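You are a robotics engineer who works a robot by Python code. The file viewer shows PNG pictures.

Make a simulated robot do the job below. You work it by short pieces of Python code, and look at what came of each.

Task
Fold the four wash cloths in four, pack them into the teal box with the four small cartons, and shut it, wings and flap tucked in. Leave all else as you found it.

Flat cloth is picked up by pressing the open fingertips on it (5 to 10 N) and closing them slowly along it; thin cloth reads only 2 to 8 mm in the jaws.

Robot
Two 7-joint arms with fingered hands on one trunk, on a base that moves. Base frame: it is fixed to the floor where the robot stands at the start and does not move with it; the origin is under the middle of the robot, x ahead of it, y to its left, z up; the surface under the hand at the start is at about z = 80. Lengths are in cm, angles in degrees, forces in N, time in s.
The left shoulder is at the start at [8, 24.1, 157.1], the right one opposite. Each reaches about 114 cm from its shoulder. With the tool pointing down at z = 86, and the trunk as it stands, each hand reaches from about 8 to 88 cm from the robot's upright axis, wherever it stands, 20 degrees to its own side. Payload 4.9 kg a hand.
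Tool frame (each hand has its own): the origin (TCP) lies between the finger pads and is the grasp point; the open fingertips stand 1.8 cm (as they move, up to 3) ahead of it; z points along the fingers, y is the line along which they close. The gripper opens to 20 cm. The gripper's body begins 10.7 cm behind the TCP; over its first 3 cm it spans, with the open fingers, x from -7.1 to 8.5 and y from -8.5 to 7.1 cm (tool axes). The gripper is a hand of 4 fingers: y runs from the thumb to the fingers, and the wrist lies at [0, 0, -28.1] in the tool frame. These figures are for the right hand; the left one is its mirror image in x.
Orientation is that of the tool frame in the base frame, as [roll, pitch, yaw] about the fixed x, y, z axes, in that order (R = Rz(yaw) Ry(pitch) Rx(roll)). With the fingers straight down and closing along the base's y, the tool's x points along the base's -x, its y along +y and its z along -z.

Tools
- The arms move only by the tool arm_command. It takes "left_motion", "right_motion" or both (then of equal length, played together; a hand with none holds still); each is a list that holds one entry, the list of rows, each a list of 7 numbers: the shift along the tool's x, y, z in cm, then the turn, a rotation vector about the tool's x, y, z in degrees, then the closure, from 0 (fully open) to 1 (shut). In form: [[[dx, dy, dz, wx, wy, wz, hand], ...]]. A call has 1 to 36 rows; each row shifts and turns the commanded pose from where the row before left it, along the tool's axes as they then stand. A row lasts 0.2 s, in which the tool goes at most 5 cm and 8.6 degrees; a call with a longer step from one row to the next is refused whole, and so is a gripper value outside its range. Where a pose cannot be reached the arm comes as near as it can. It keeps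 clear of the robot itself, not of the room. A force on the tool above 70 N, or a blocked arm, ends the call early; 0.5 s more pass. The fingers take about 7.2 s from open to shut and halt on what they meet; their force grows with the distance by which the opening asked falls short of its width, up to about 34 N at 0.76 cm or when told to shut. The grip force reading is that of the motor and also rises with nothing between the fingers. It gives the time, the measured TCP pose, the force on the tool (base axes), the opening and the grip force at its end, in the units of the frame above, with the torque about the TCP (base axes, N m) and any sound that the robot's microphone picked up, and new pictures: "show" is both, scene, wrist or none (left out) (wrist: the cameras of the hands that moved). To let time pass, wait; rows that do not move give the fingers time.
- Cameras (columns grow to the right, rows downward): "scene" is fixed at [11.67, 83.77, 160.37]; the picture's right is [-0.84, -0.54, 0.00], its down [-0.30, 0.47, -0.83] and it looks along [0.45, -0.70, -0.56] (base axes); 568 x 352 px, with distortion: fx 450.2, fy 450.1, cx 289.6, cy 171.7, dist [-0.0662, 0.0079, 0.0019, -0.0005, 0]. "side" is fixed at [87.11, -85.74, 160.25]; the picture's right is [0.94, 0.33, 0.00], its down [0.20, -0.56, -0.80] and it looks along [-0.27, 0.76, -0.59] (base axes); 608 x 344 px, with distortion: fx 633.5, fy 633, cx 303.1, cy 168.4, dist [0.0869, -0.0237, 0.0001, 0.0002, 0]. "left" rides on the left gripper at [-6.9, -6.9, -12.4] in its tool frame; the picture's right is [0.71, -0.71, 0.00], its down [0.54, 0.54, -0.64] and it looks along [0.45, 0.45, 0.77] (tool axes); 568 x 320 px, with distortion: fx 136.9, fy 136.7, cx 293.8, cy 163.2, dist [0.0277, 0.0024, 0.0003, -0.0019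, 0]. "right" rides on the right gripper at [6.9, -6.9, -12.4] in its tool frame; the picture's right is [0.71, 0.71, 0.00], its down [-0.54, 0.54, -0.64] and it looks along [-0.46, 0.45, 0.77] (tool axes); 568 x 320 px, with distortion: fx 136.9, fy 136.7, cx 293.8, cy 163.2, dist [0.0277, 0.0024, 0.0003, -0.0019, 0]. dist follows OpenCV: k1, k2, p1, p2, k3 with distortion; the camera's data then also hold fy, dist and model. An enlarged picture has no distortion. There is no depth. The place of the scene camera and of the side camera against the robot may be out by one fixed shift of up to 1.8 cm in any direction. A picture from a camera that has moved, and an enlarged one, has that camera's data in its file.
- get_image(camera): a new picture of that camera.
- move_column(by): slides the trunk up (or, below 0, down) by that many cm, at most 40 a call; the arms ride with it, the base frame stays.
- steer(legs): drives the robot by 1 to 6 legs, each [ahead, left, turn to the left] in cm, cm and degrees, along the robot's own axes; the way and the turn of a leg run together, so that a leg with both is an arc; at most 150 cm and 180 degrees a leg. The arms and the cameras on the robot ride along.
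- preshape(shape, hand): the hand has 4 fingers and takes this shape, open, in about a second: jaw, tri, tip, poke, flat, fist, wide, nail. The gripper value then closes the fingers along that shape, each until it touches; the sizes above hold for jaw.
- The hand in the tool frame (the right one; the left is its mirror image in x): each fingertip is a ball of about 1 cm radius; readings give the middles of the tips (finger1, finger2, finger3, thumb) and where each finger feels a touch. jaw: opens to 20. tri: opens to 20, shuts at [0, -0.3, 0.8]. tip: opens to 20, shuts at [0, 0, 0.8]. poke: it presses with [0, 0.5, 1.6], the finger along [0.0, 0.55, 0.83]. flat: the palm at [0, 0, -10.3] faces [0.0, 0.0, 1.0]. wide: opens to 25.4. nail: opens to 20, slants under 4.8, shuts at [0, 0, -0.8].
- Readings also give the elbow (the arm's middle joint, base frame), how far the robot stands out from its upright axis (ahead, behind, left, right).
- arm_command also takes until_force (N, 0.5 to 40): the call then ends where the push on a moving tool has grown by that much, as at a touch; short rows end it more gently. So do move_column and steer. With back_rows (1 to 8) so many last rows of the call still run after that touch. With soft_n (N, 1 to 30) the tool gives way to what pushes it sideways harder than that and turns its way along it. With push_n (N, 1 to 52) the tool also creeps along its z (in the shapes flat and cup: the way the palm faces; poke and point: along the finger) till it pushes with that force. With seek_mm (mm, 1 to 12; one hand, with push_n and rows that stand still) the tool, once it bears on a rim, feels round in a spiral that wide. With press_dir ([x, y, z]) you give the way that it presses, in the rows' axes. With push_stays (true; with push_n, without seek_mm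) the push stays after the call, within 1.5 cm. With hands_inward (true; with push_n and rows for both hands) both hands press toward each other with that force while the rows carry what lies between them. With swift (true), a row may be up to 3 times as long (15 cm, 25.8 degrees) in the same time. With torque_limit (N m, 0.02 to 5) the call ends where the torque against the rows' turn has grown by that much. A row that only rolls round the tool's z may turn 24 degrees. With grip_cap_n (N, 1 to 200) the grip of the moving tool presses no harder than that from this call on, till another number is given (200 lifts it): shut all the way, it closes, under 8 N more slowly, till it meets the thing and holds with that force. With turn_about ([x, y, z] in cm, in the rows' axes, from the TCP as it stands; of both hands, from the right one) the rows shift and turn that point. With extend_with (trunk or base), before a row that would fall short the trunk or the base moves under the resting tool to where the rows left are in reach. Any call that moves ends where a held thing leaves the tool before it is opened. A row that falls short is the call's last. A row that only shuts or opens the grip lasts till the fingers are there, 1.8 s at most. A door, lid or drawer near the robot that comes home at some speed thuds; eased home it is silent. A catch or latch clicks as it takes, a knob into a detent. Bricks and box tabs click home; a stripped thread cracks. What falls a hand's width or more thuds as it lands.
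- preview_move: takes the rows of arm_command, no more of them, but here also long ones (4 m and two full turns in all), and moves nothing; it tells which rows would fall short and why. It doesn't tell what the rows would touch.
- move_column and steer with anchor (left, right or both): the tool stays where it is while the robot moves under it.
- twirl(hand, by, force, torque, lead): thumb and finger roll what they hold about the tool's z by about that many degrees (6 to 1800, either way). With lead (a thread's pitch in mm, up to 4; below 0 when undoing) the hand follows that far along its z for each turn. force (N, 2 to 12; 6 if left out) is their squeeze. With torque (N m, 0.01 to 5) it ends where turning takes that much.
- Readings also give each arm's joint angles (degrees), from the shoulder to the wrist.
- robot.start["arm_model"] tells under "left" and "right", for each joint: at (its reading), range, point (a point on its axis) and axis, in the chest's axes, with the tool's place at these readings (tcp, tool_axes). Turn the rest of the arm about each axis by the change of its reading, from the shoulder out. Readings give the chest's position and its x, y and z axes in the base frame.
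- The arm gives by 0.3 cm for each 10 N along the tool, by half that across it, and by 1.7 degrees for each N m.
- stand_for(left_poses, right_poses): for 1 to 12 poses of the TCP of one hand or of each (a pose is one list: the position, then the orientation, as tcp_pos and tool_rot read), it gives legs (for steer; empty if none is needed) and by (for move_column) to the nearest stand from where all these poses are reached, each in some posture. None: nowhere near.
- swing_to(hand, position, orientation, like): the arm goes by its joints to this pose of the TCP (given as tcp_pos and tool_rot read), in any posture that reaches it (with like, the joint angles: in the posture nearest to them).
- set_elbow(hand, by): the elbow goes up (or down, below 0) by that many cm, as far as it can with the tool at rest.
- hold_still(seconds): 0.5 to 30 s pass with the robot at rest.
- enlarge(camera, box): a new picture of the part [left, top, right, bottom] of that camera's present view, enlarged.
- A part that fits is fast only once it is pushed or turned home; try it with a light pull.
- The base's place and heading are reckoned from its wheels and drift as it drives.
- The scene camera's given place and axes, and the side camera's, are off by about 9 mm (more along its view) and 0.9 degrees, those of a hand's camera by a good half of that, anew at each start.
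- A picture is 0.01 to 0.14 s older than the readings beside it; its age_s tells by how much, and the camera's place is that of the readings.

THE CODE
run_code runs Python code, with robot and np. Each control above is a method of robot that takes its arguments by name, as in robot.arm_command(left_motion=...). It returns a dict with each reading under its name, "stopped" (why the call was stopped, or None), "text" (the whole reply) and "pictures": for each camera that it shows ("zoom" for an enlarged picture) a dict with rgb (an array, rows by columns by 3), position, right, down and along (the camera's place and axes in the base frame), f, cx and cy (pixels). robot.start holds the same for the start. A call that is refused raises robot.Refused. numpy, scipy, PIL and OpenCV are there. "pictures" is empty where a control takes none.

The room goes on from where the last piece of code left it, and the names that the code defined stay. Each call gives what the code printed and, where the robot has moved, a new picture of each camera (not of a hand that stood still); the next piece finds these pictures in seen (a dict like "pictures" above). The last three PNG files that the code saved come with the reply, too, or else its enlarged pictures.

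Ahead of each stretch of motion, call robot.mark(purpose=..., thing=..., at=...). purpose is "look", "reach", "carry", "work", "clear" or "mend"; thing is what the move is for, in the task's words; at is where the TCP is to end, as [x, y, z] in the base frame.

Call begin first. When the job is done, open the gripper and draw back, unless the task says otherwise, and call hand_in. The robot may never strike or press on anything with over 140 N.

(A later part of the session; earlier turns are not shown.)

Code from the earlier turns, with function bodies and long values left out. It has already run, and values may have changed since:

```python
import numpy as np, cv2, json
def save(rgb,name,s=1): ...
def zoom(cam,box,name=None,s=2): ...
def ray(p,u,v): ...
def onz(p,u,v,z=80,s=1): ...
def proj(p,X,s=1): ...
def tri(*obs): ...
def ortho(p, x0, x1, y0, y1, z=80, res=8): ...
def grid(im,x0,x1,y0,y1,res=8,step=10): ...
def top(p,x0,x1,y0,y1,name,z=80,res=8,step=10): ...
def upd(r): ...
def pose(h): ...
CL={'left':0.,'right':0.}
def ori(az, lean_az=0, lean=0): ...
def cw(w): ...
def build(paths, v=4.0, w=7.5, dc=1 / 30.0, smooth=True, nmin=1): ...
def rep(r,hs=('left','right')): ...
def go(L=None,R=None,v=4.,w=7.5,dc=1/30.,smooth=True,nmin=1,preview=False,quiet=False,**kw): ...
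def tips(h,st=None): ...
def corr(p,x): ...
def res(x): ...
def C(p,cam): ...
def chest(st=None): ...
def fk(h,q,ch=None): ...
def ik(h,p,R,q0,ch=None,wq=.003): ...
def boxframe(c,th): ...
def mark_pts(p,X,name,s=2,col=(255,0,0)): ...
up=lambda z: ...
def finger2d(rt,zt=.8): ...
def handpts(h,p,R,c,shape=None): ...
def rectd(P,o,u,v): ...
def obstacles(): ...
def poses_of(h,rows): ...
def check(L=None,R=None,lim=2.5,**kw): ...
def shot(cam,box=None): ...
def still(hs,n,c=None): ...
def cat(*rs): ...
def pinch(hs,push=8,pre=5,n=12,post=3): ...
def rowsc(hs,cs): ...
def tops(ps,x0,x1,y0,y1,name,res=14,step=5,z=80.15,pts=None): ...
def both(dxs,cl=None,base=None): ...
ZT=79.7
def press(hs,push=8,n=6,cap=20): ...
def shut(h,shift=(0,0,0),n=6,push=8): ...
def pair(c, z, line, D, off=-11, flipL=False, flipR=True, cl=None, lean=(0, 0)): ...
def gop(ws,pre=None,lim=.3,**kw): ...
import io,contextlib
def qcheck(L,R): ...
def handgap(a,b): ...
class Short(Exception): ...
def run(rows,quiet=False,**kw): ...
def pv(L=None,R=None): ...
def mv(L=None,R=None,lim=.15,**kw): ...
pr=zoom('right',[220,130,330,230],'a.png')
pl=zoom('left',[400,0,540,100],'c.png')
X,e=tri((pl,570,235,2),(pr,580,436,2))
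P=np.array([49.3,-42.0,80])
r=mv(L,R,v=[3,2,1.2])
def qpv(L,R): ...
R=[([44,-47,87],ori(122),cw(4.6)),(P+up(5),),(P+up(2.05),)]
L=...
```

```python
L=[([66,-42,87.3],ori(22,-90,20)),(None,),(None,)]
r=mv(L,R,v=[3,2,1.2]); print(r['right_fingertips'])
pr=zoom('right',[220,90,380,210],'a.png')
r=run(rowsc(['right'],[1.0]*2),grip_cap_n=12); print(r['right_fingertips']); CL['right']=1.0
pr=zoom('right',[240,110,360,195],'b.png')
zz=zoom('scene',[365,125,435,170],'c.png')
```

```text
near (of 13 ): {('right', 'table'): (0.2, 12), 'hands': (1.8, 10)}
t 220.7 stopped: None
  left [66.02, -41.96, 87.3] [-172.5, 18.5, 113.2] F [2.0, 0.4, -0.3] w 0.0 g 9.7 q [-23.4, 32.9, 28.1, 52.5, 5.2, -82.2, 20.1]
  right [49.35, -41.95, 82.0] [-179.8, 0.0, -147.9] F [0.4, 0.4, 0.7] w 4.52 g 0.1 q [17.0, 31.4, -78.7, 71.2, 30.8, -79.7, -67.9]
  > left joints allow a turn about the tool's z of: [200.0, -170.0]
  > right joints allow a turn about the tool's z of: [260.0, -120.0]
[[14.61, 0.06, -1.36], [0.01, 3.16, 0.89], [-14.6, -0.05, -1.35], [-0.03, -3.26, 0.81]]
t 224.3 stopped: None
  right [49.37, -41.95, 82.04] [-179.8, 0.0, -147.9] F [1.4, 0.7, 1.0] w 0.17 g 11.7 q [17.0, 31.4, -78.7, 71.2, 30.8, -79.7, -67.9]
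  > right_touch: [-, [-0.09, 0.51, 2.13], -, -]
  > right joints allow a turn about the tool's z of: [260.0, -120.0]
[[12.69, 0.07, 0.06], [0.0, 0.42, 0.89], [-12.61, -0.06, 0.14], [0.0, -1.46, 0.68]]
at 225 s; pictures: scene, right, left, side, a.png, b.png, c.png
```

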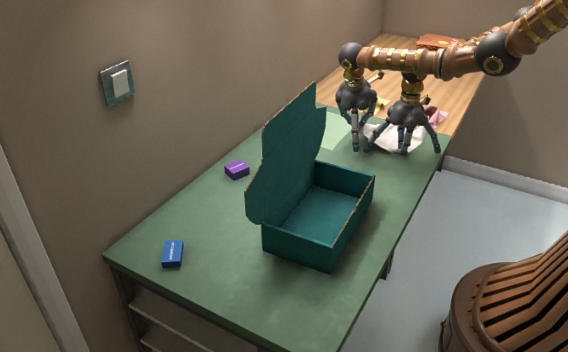

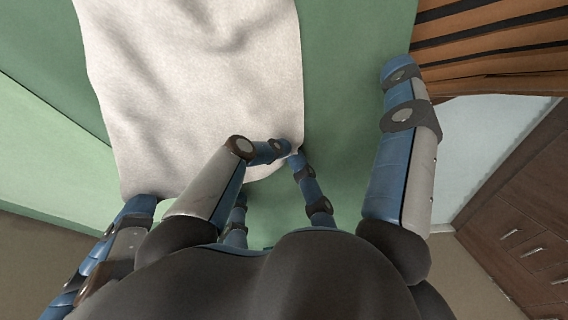

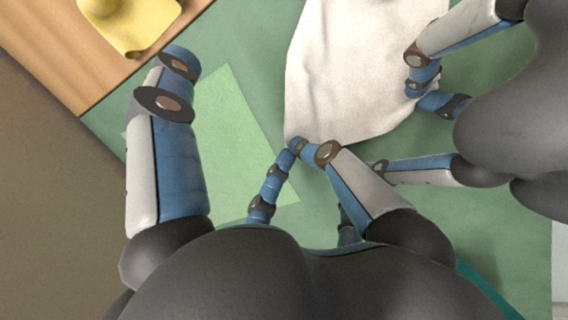

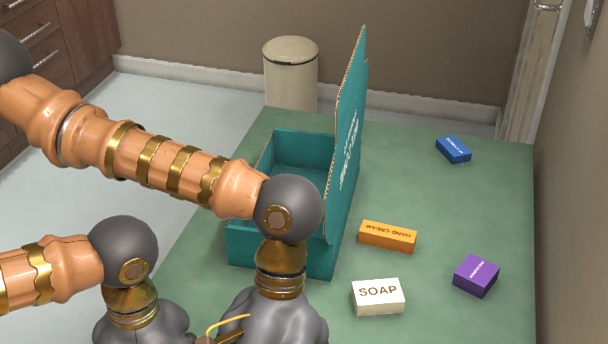

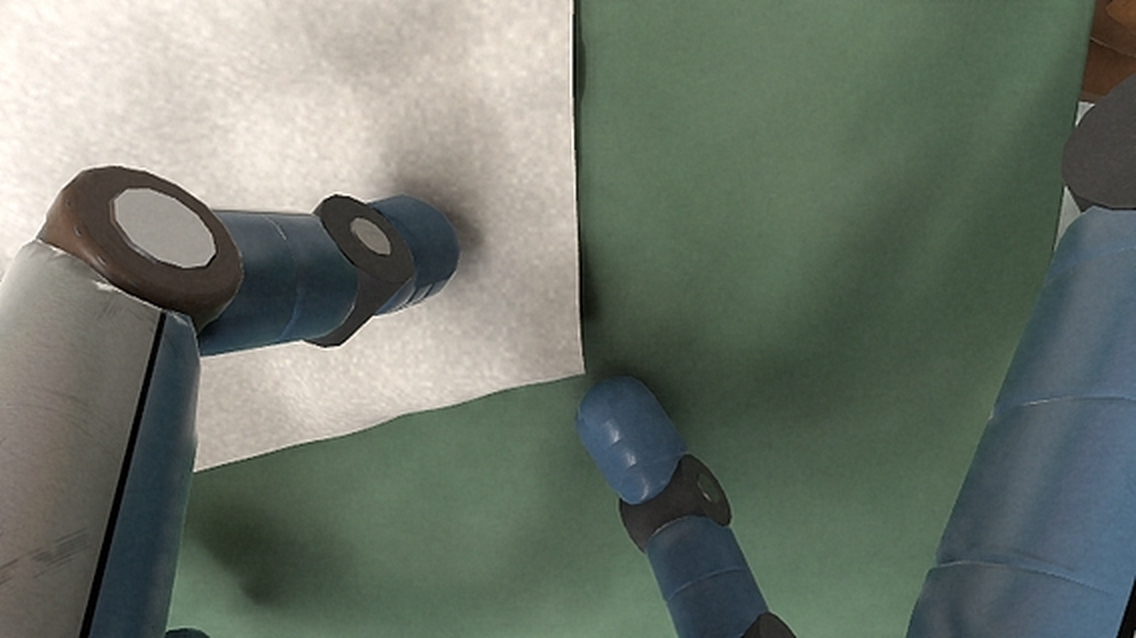

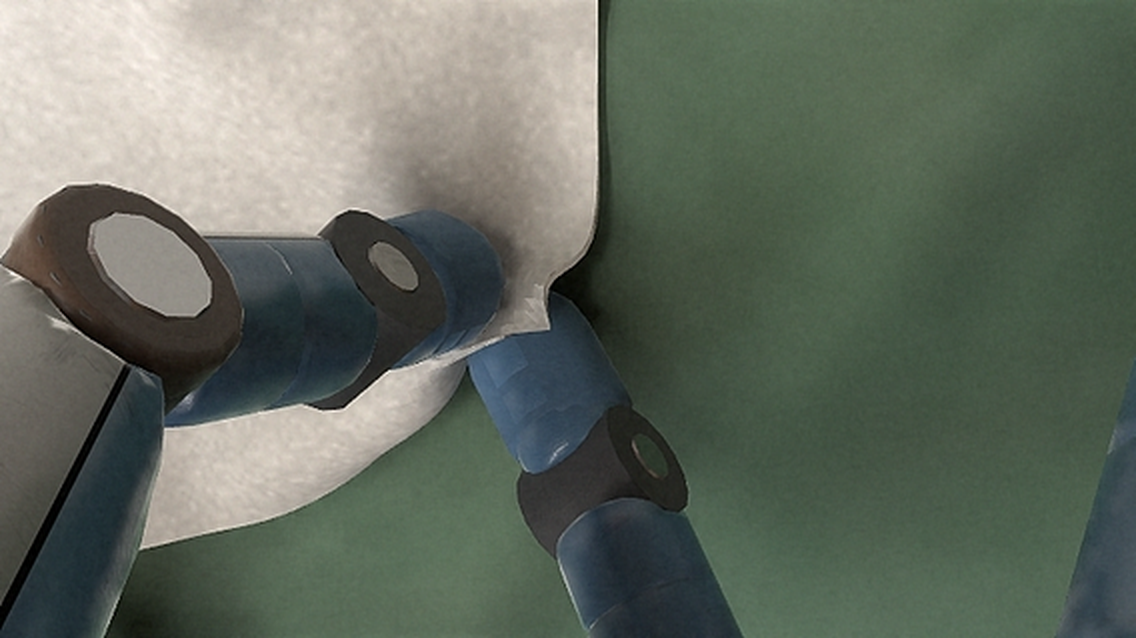

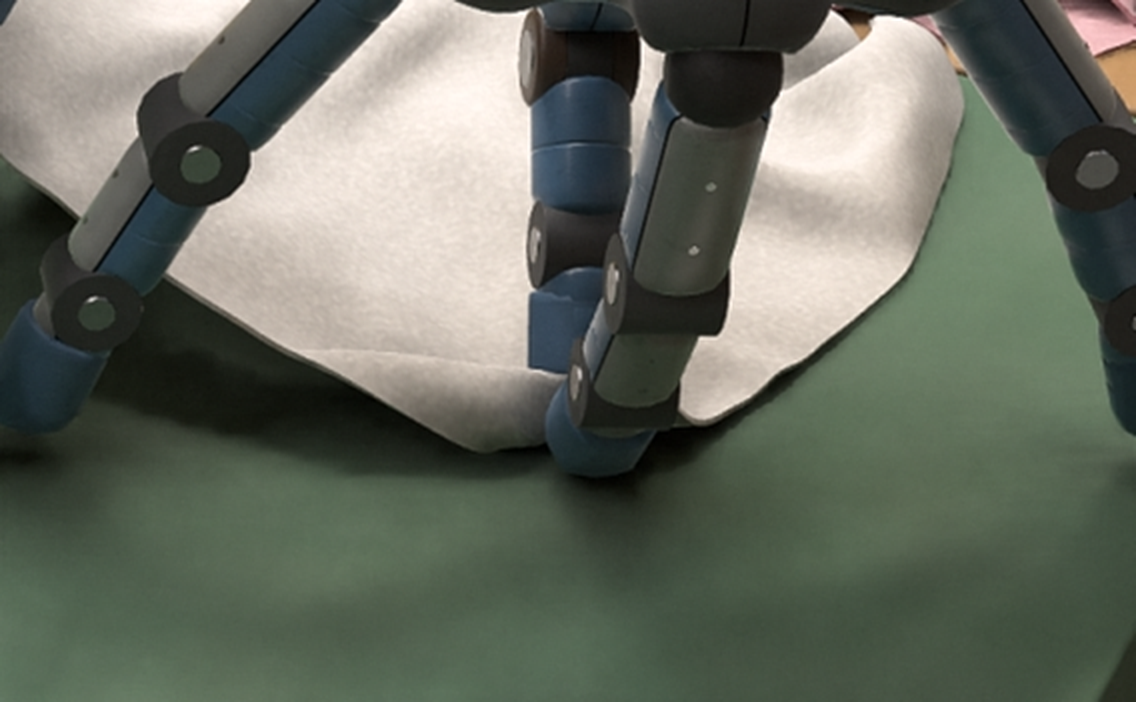

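```python
def pair2(c,z,line,D,oL,oR,cl=None,leanL=(0,0),leanR=(0,0),dz=0):
    d=np.array([np.cos(np.radians(line)),np.sin(np.radians(line)),0]); c=np.array([c[0],c[1],z],float)
    return (c+d*D/2+up(dz),ori(line+oL,*leanL),cl),(c-d*D/2,ori(line+oR,*leanR),cl)
def mvp(ws,**kw): return mv([w[0] for w in ws],[w[1] for w in ws],**kw)
robot.mark(purpose='work',thing='white wash cloth',at=[52,-57,108])
ws=[pair2((57,-42.5),86,5,18,20,122,leanL=(-90,20),dz=2),pair2((55,-45),97,35,19.3,15,115,leanL=(-80,10)),pair2((55,-47),108,75,19.8,10,112)]
r=mvp(ws,v=[1,1.8,2],w=5); print(r['left_elbow'],r['right_fingertips'])
zz=zoom('scene',[340,60,460,185],'c.png')
zs=zoom('side',[0,190,260,344],'a.png')
```

```text
near (of 20 ): {('right', 'table'): (1.0, 0)}
t 230.3 stopped: None
  left [57.55, -37.71, 108.09] [-179.4, -0.2, 175.0] F [1.1, -3.6, -0.1] w 0.0 g 9.5 q [-49.1, 31.1, 47.1, 95.3, -24.0, -115.5, 80.1]
  right [52.44, -56.63, 107.98] [179.7, 0.5, -82.7] F [1.4, 5.0, -1.2] w 0.17 g 12.1 q [42.3, 52.4, -89.3, 105.4, 53.7, -99.6, -127.2]
  > left joints allow a turn about the tool's z of: [250.0, -120.0]
  > right joints allow a turn about the tool's z of: [310.0, -50.0]
[18.2, -39.0, 122.1] [[11.52, 0.0, 0.59], [0.0, 0.42, 0.89], [-11.51, 0.0, 0.64], [0.0, -1.46, 0.68]]
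at 231 s; pictures: scene, right, left, side, c.png, a.png
```

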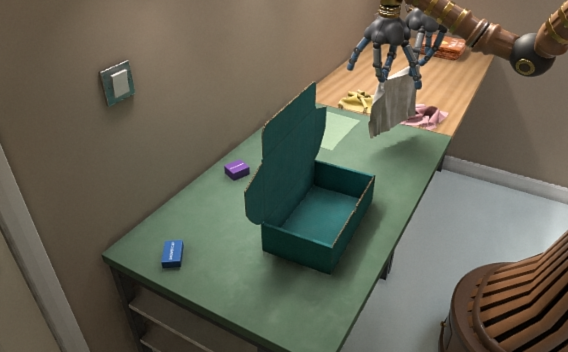

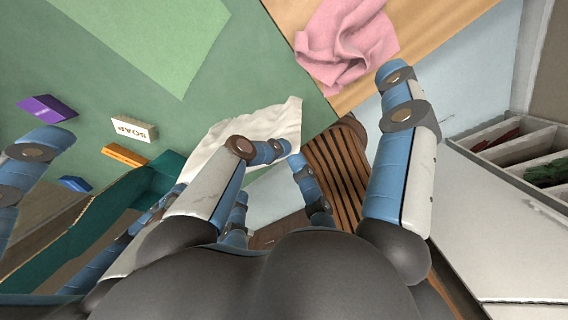

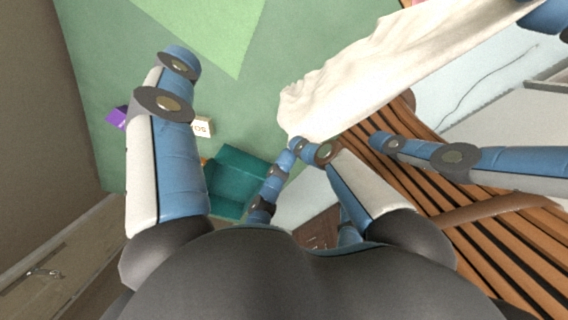

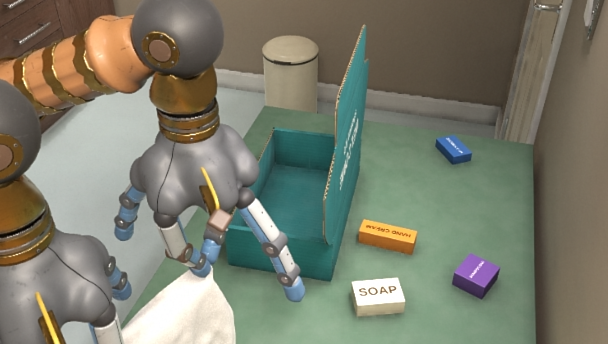

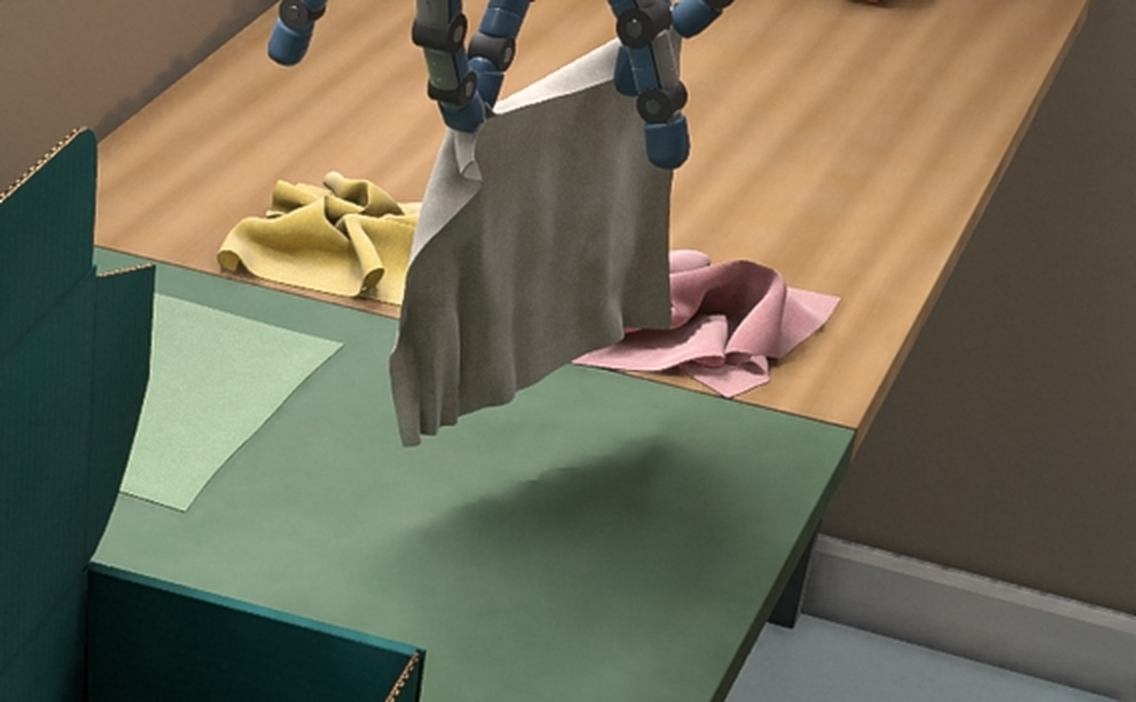

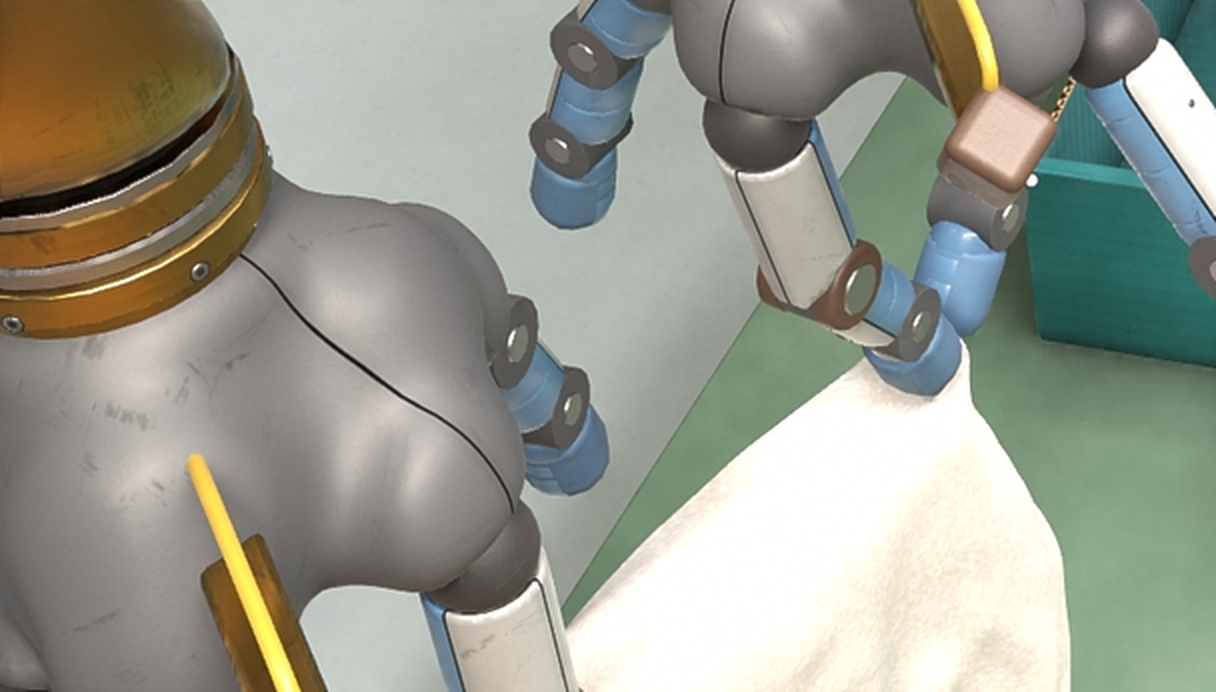

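```python
lam=75; e=np.array([np.cos(np.radians(lam-90)),np.sin(np.radians(lam-90))]); c0=np.array([55,-47.])
ws=[pair2(c0+9*e,108,lam,19.3,10,112),pair2(c0+8*e,105,lam,19.3,10,112),pair2(c0+2*e,99.5,lam,19.3,10,112),pair2(c0-5.5*e,93.6,lam,19.3,10,112)]
r=mvp(ws,v=[2,1.2,1.3,1.3]); print(r['left_elbow'])
zz=zoom('scene',[340,90,460,185],'c.png')
pl=shot('left'); pr=shot('right'); tops([pl,pr],35,80,-70,-28,'b.png',res=15,z=ZT,pts=[pose('left')[0],pose('right')[0]])
```

```text
near (of 16 ): {}
t 237.9 stopped: None
  left [52.31, -36.06, 93.63] [179.9, 0.0, 175.1] F [-1.1, -4.5, 0.2] w 0.0 g 10.0 q [-56.4, 17.8, 51.9, 91.4, -14.3, -102.0, 87.5]
  right [47.29, -54.9, 93.6] [-179.8, -0.2, -83.4] F [1.5, 4.5, -0.9] w 0.17 g 12.2 q [46.4, 42.9, -101.6, 99.4, 41.3, -89.0, -127.7]
  > left joints allow a turn about the tool's z of: [270.0, -130.0]
  > right joints allow a turn about the tool's z of: [330.0, -80.0]
[10.7, -33.3, 117.2]
at 238 s; pictures: scene, right, left, side, c.png, b.png
```

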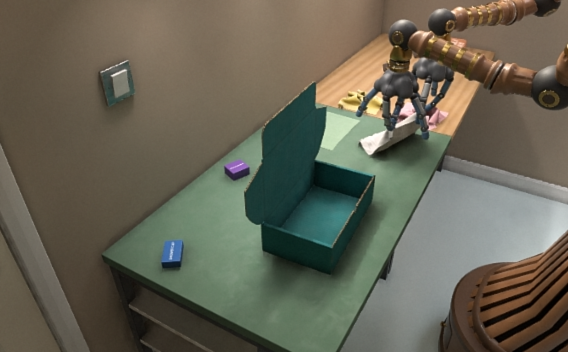

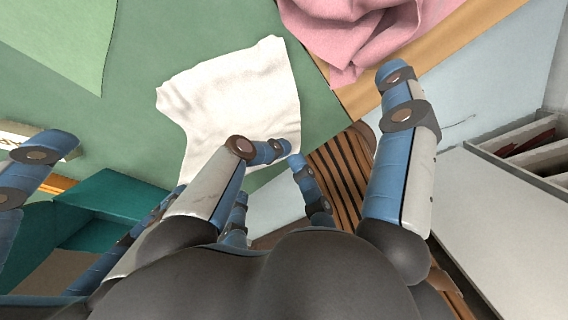

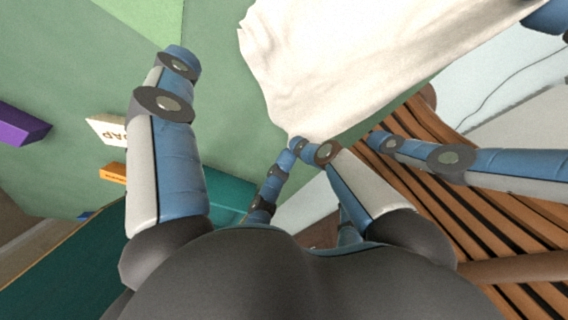

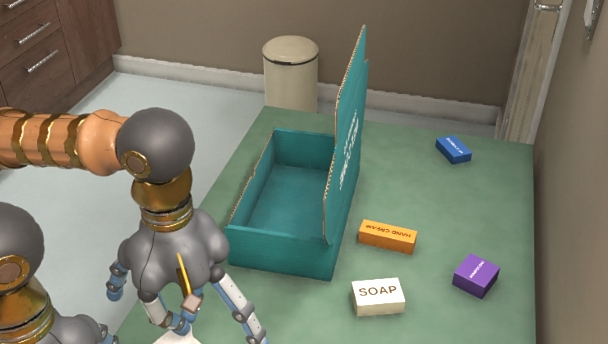

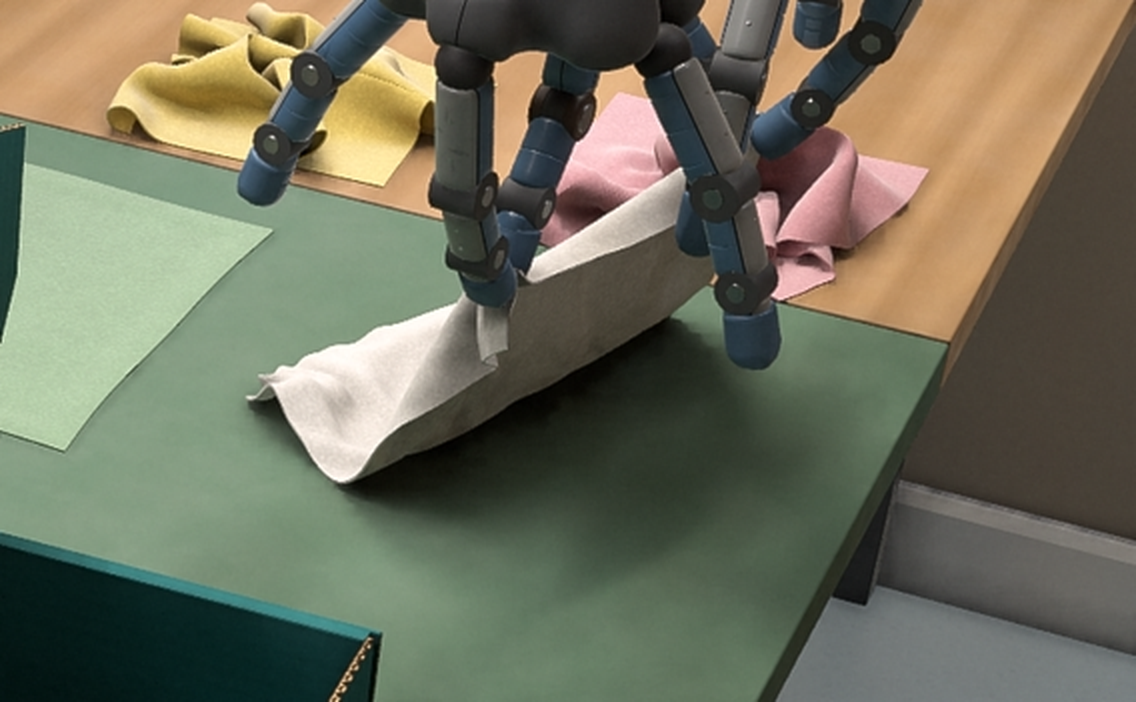

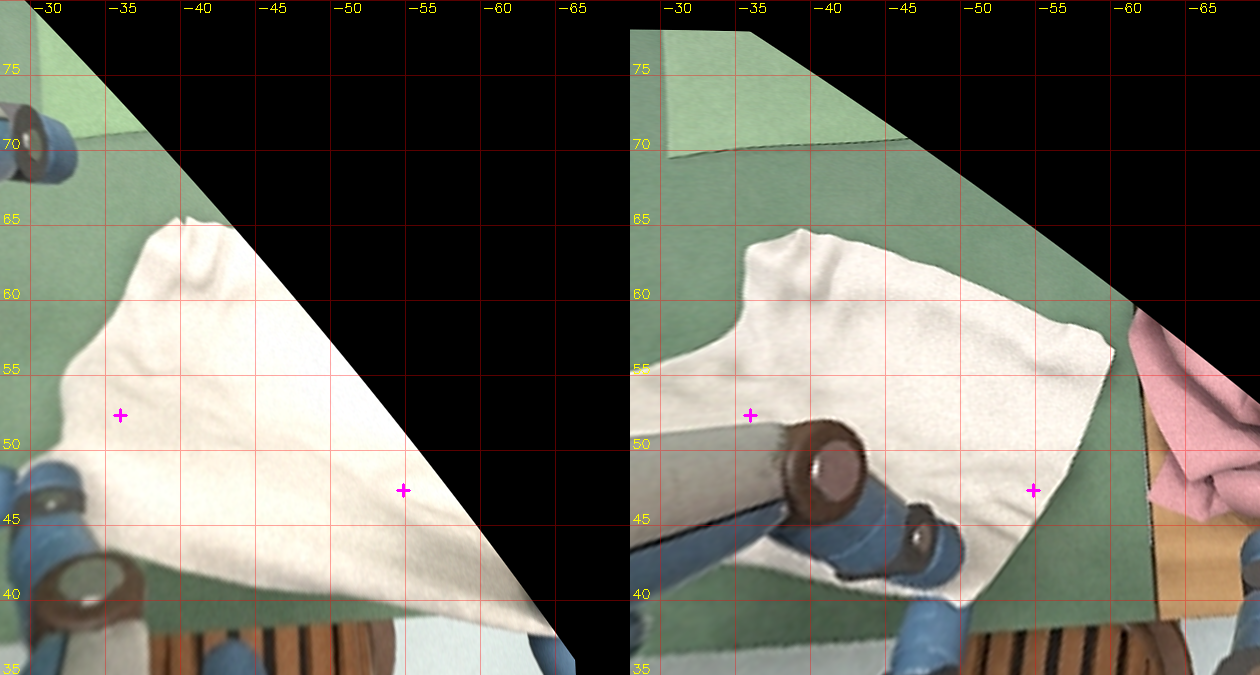

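```python
zz=zoom('scene',[355,132,385,158],'c.png')
pr=zoom('right',[140,60,220,130],'a.png'); pl=zoom('left',[215,0,315,80],'b.png')
```

```text
at 238 s; pictures: c.png, a.png, b.png
```

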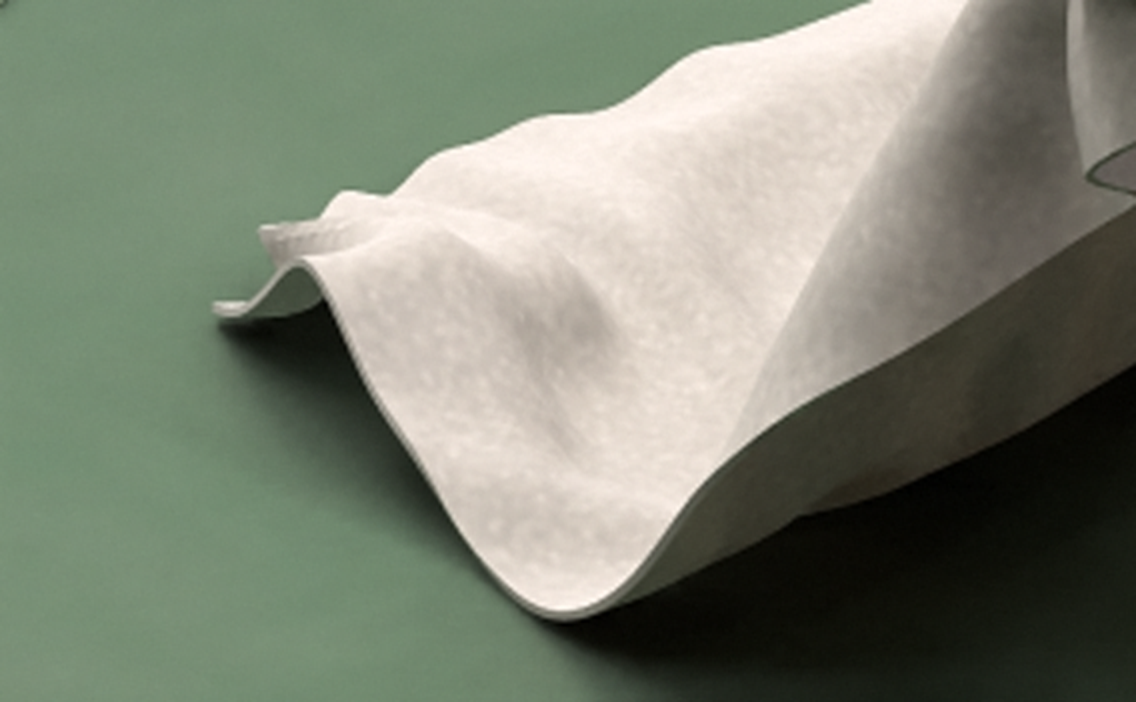

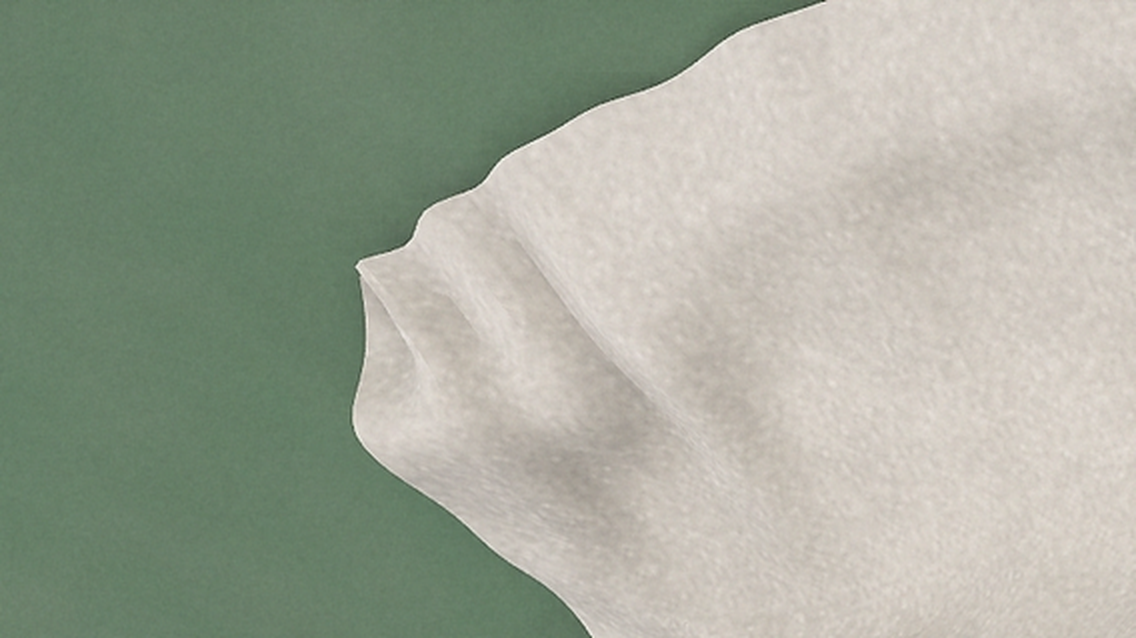

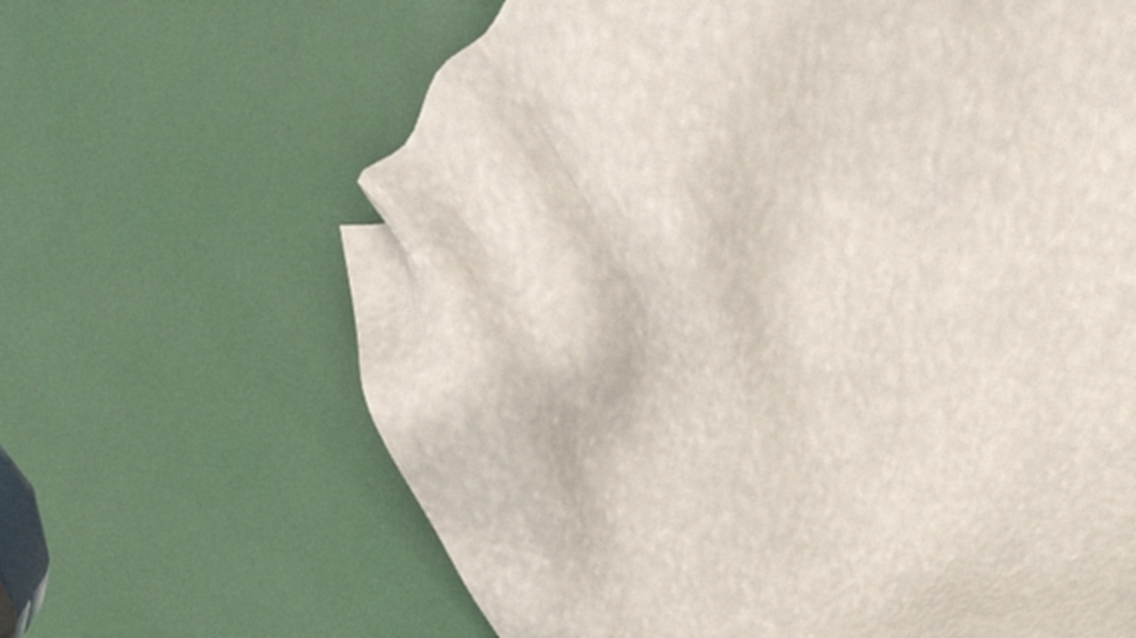

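```python
robot.mark(purpose='work',thing='white wash cloth',at=[56.2,-58.4,83])
ws=[pair2((52.8,-46.8),92,73,19.0,10,112),pair2((56.3,-48.1),88,72,19.0,10,112),pair2((59.3,-49.3),83.0,71.5,19.0,10,112)]
r=mvp(ws,v=1.1)
zz=zoom('scene',[340,105,440,175],'c.png')
pl=shot('left'); pr=shot('right'); tops([pl,pr],35,80,-70,-28,'b.png',res=15,z=ZT,pts=[pose('left')[0],pose('right')[0]])
pr=zoom('right',[200,80,380,210],'a.png')
```

```text
near (of 9 ): {('left', 'table'): (1.2, 8), ('right', 'table'): (1.2, 8)}
t 241.9 stopped: None
  left [62.37, -40.13, 82.89] [179.6, -0.1, 171.3] F [-0.5, 0.6, 0.6] w 0.0 g 10.4 q [-38.6, 34.0, 45.9, 51.8, -24.5, -77.9, 84.4]
  right [56.24, -58.37, 82.94] [179.7, -0.2, -86.5] F [-0.1, 2.5, -0.3] w 0.17 g 12.6 q [35.0, 42.5, -93.9, 71.1, 44.4, -73.8, -138.3]
  > left joints allow a turn about the tool's z of: [270.0, -100.0]
  > right joints allow a turn about the tool's z of: [340.0, -40.0]
at 243 s; pictures: scene, right, left, side, c.png, b.png, a.png
```

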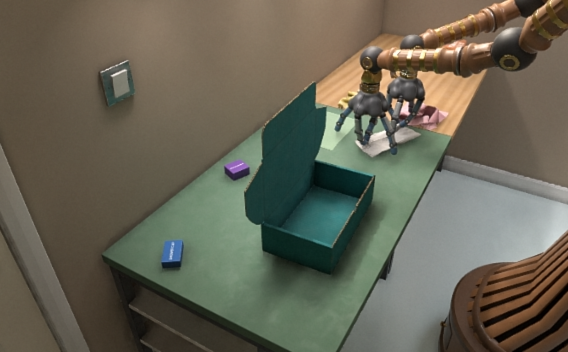

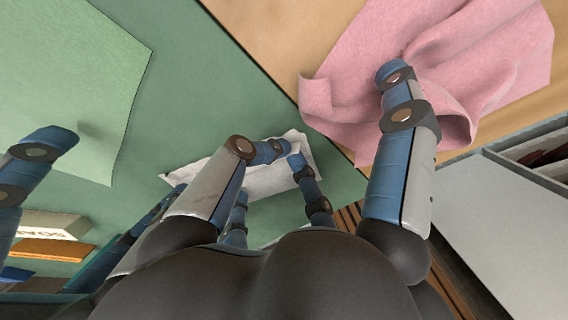

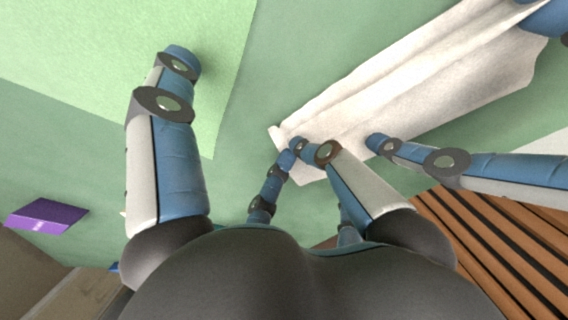

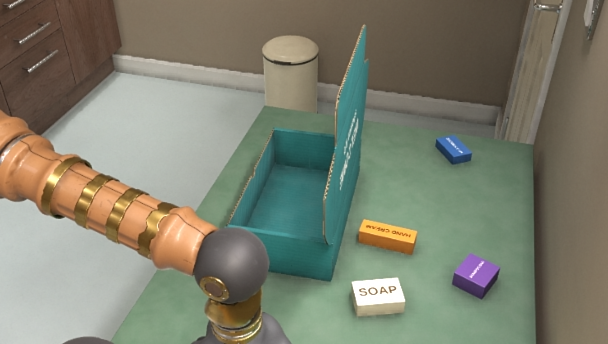

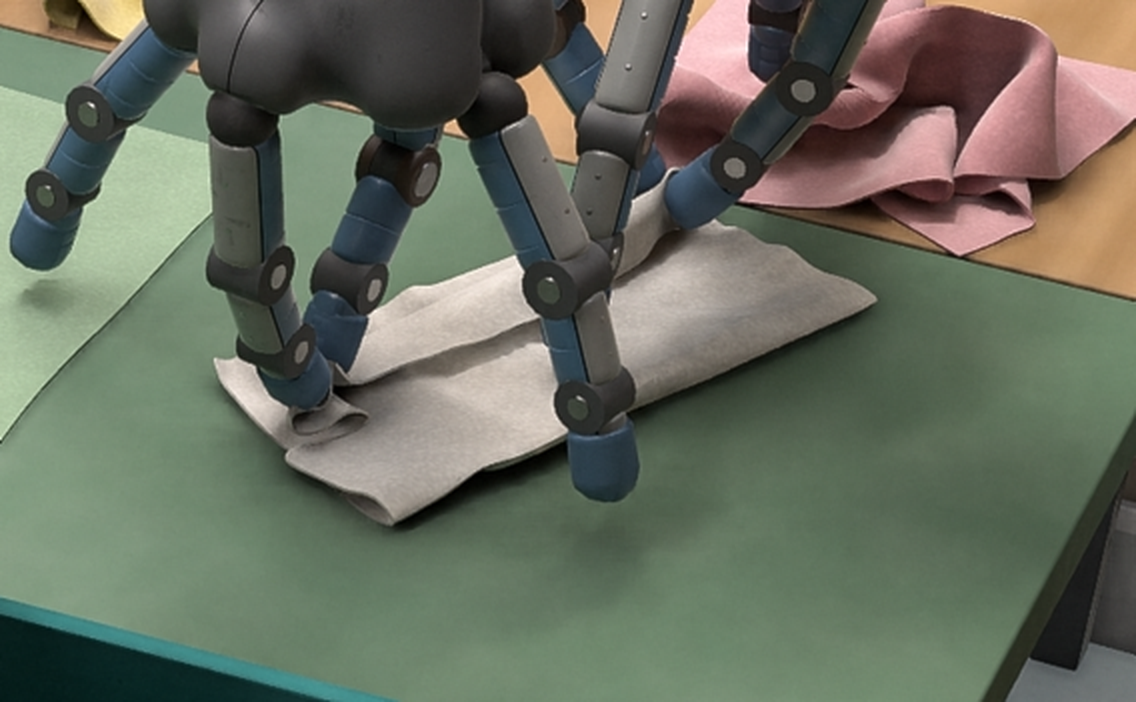

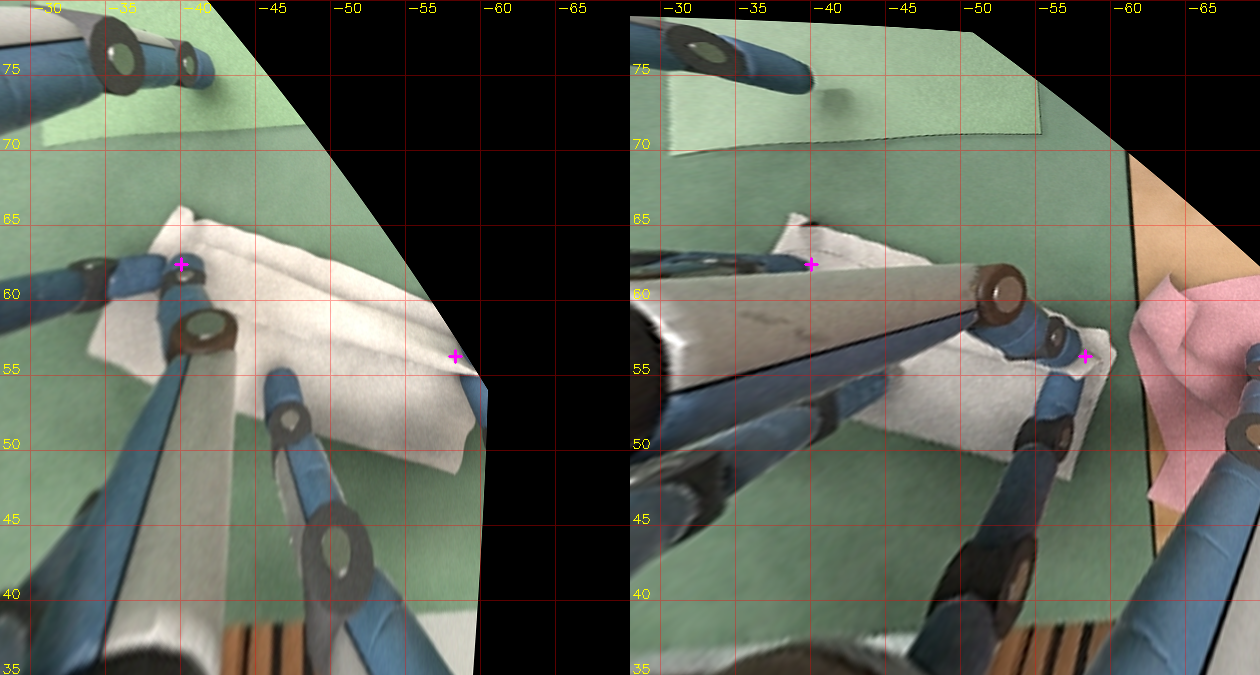

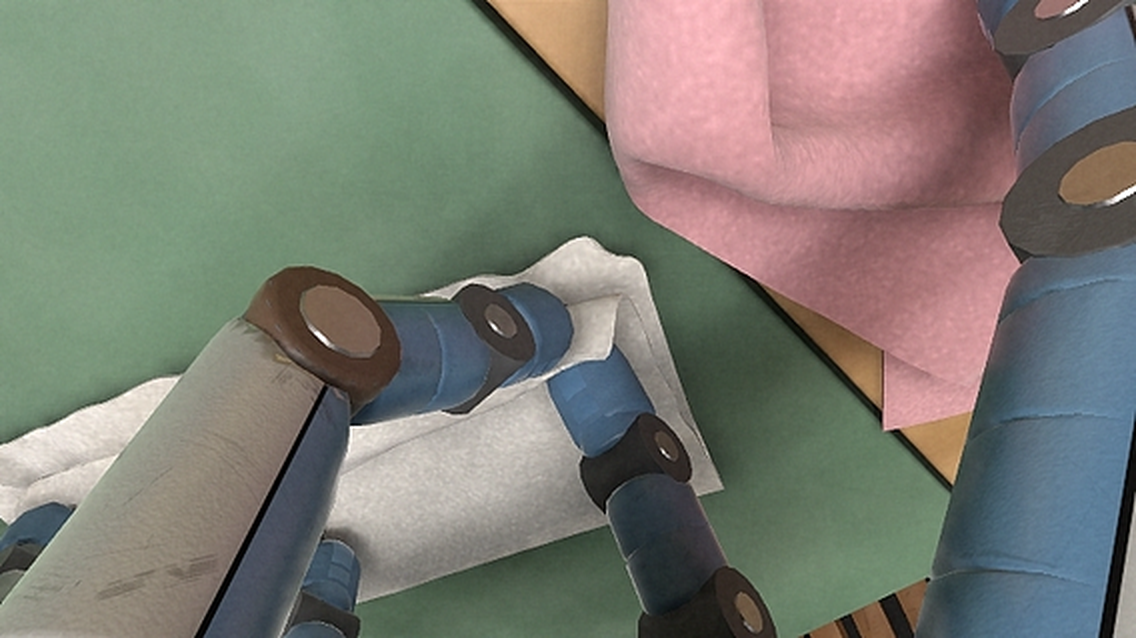

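```python
ws=[pair2((55,-47.5),89,70,19.0,10,112),pair2((49.5,-45.3),93,70,19.0,10,112),pair2((45.5,-43.8),89.8,70,19.0,10,112),pair2((48,-44.8),87.8,70,19.0,10,112),pair2((54,-47),86.3,70,19.0,10,112),pair2((59.8,-49.2),83.2,70,19.0,10,112)]
r=mvp(ws,v=[2,2,1.5,1.3,1.3,1.2])
zz=zoom('scene',[340,105,440,175],'c.png')
pl=shot('left'); pr=shot('right'); tops([pl,pr],35,80,-70,-28,'b.png',res=15,z=ZT,pts=[pose('left')[0],pose('right')[0]])
pr=zoom('right',[200,80,380,210],'a.png')
```

```text
near (of 20 ): {('left', 'table'): (1.4, 19), ('right', 'table'): (1.4, 19)}
t 248.6 stopped: None
  left [62.99, -40.27, 83.23] [-179.9, -0.1, 170.3] F [-0.4, 0.0, 1.2] w 0.0 g 10.1 q [-37.7, 34.8, 45.5, 50.8, -24.5, -77.7, 83.2]
  right [56.6, -58.23, 83.21] [-179.8, 0.3, -88.0] F [0.2, 2.7, 0.1] w 0.17 g 12.0 q [35.1, 43.0, -94.3, 71.4, 44.9, -73.1, -136.5]
  > left joints allow a turn about the tool's z of: [270.0, -100.0]
  > right joints allow a turn about the tool's z of: [340.0, -50.0]
at 250 s; pictures: scene, right, left, side, c.png, b.png, a.png
```

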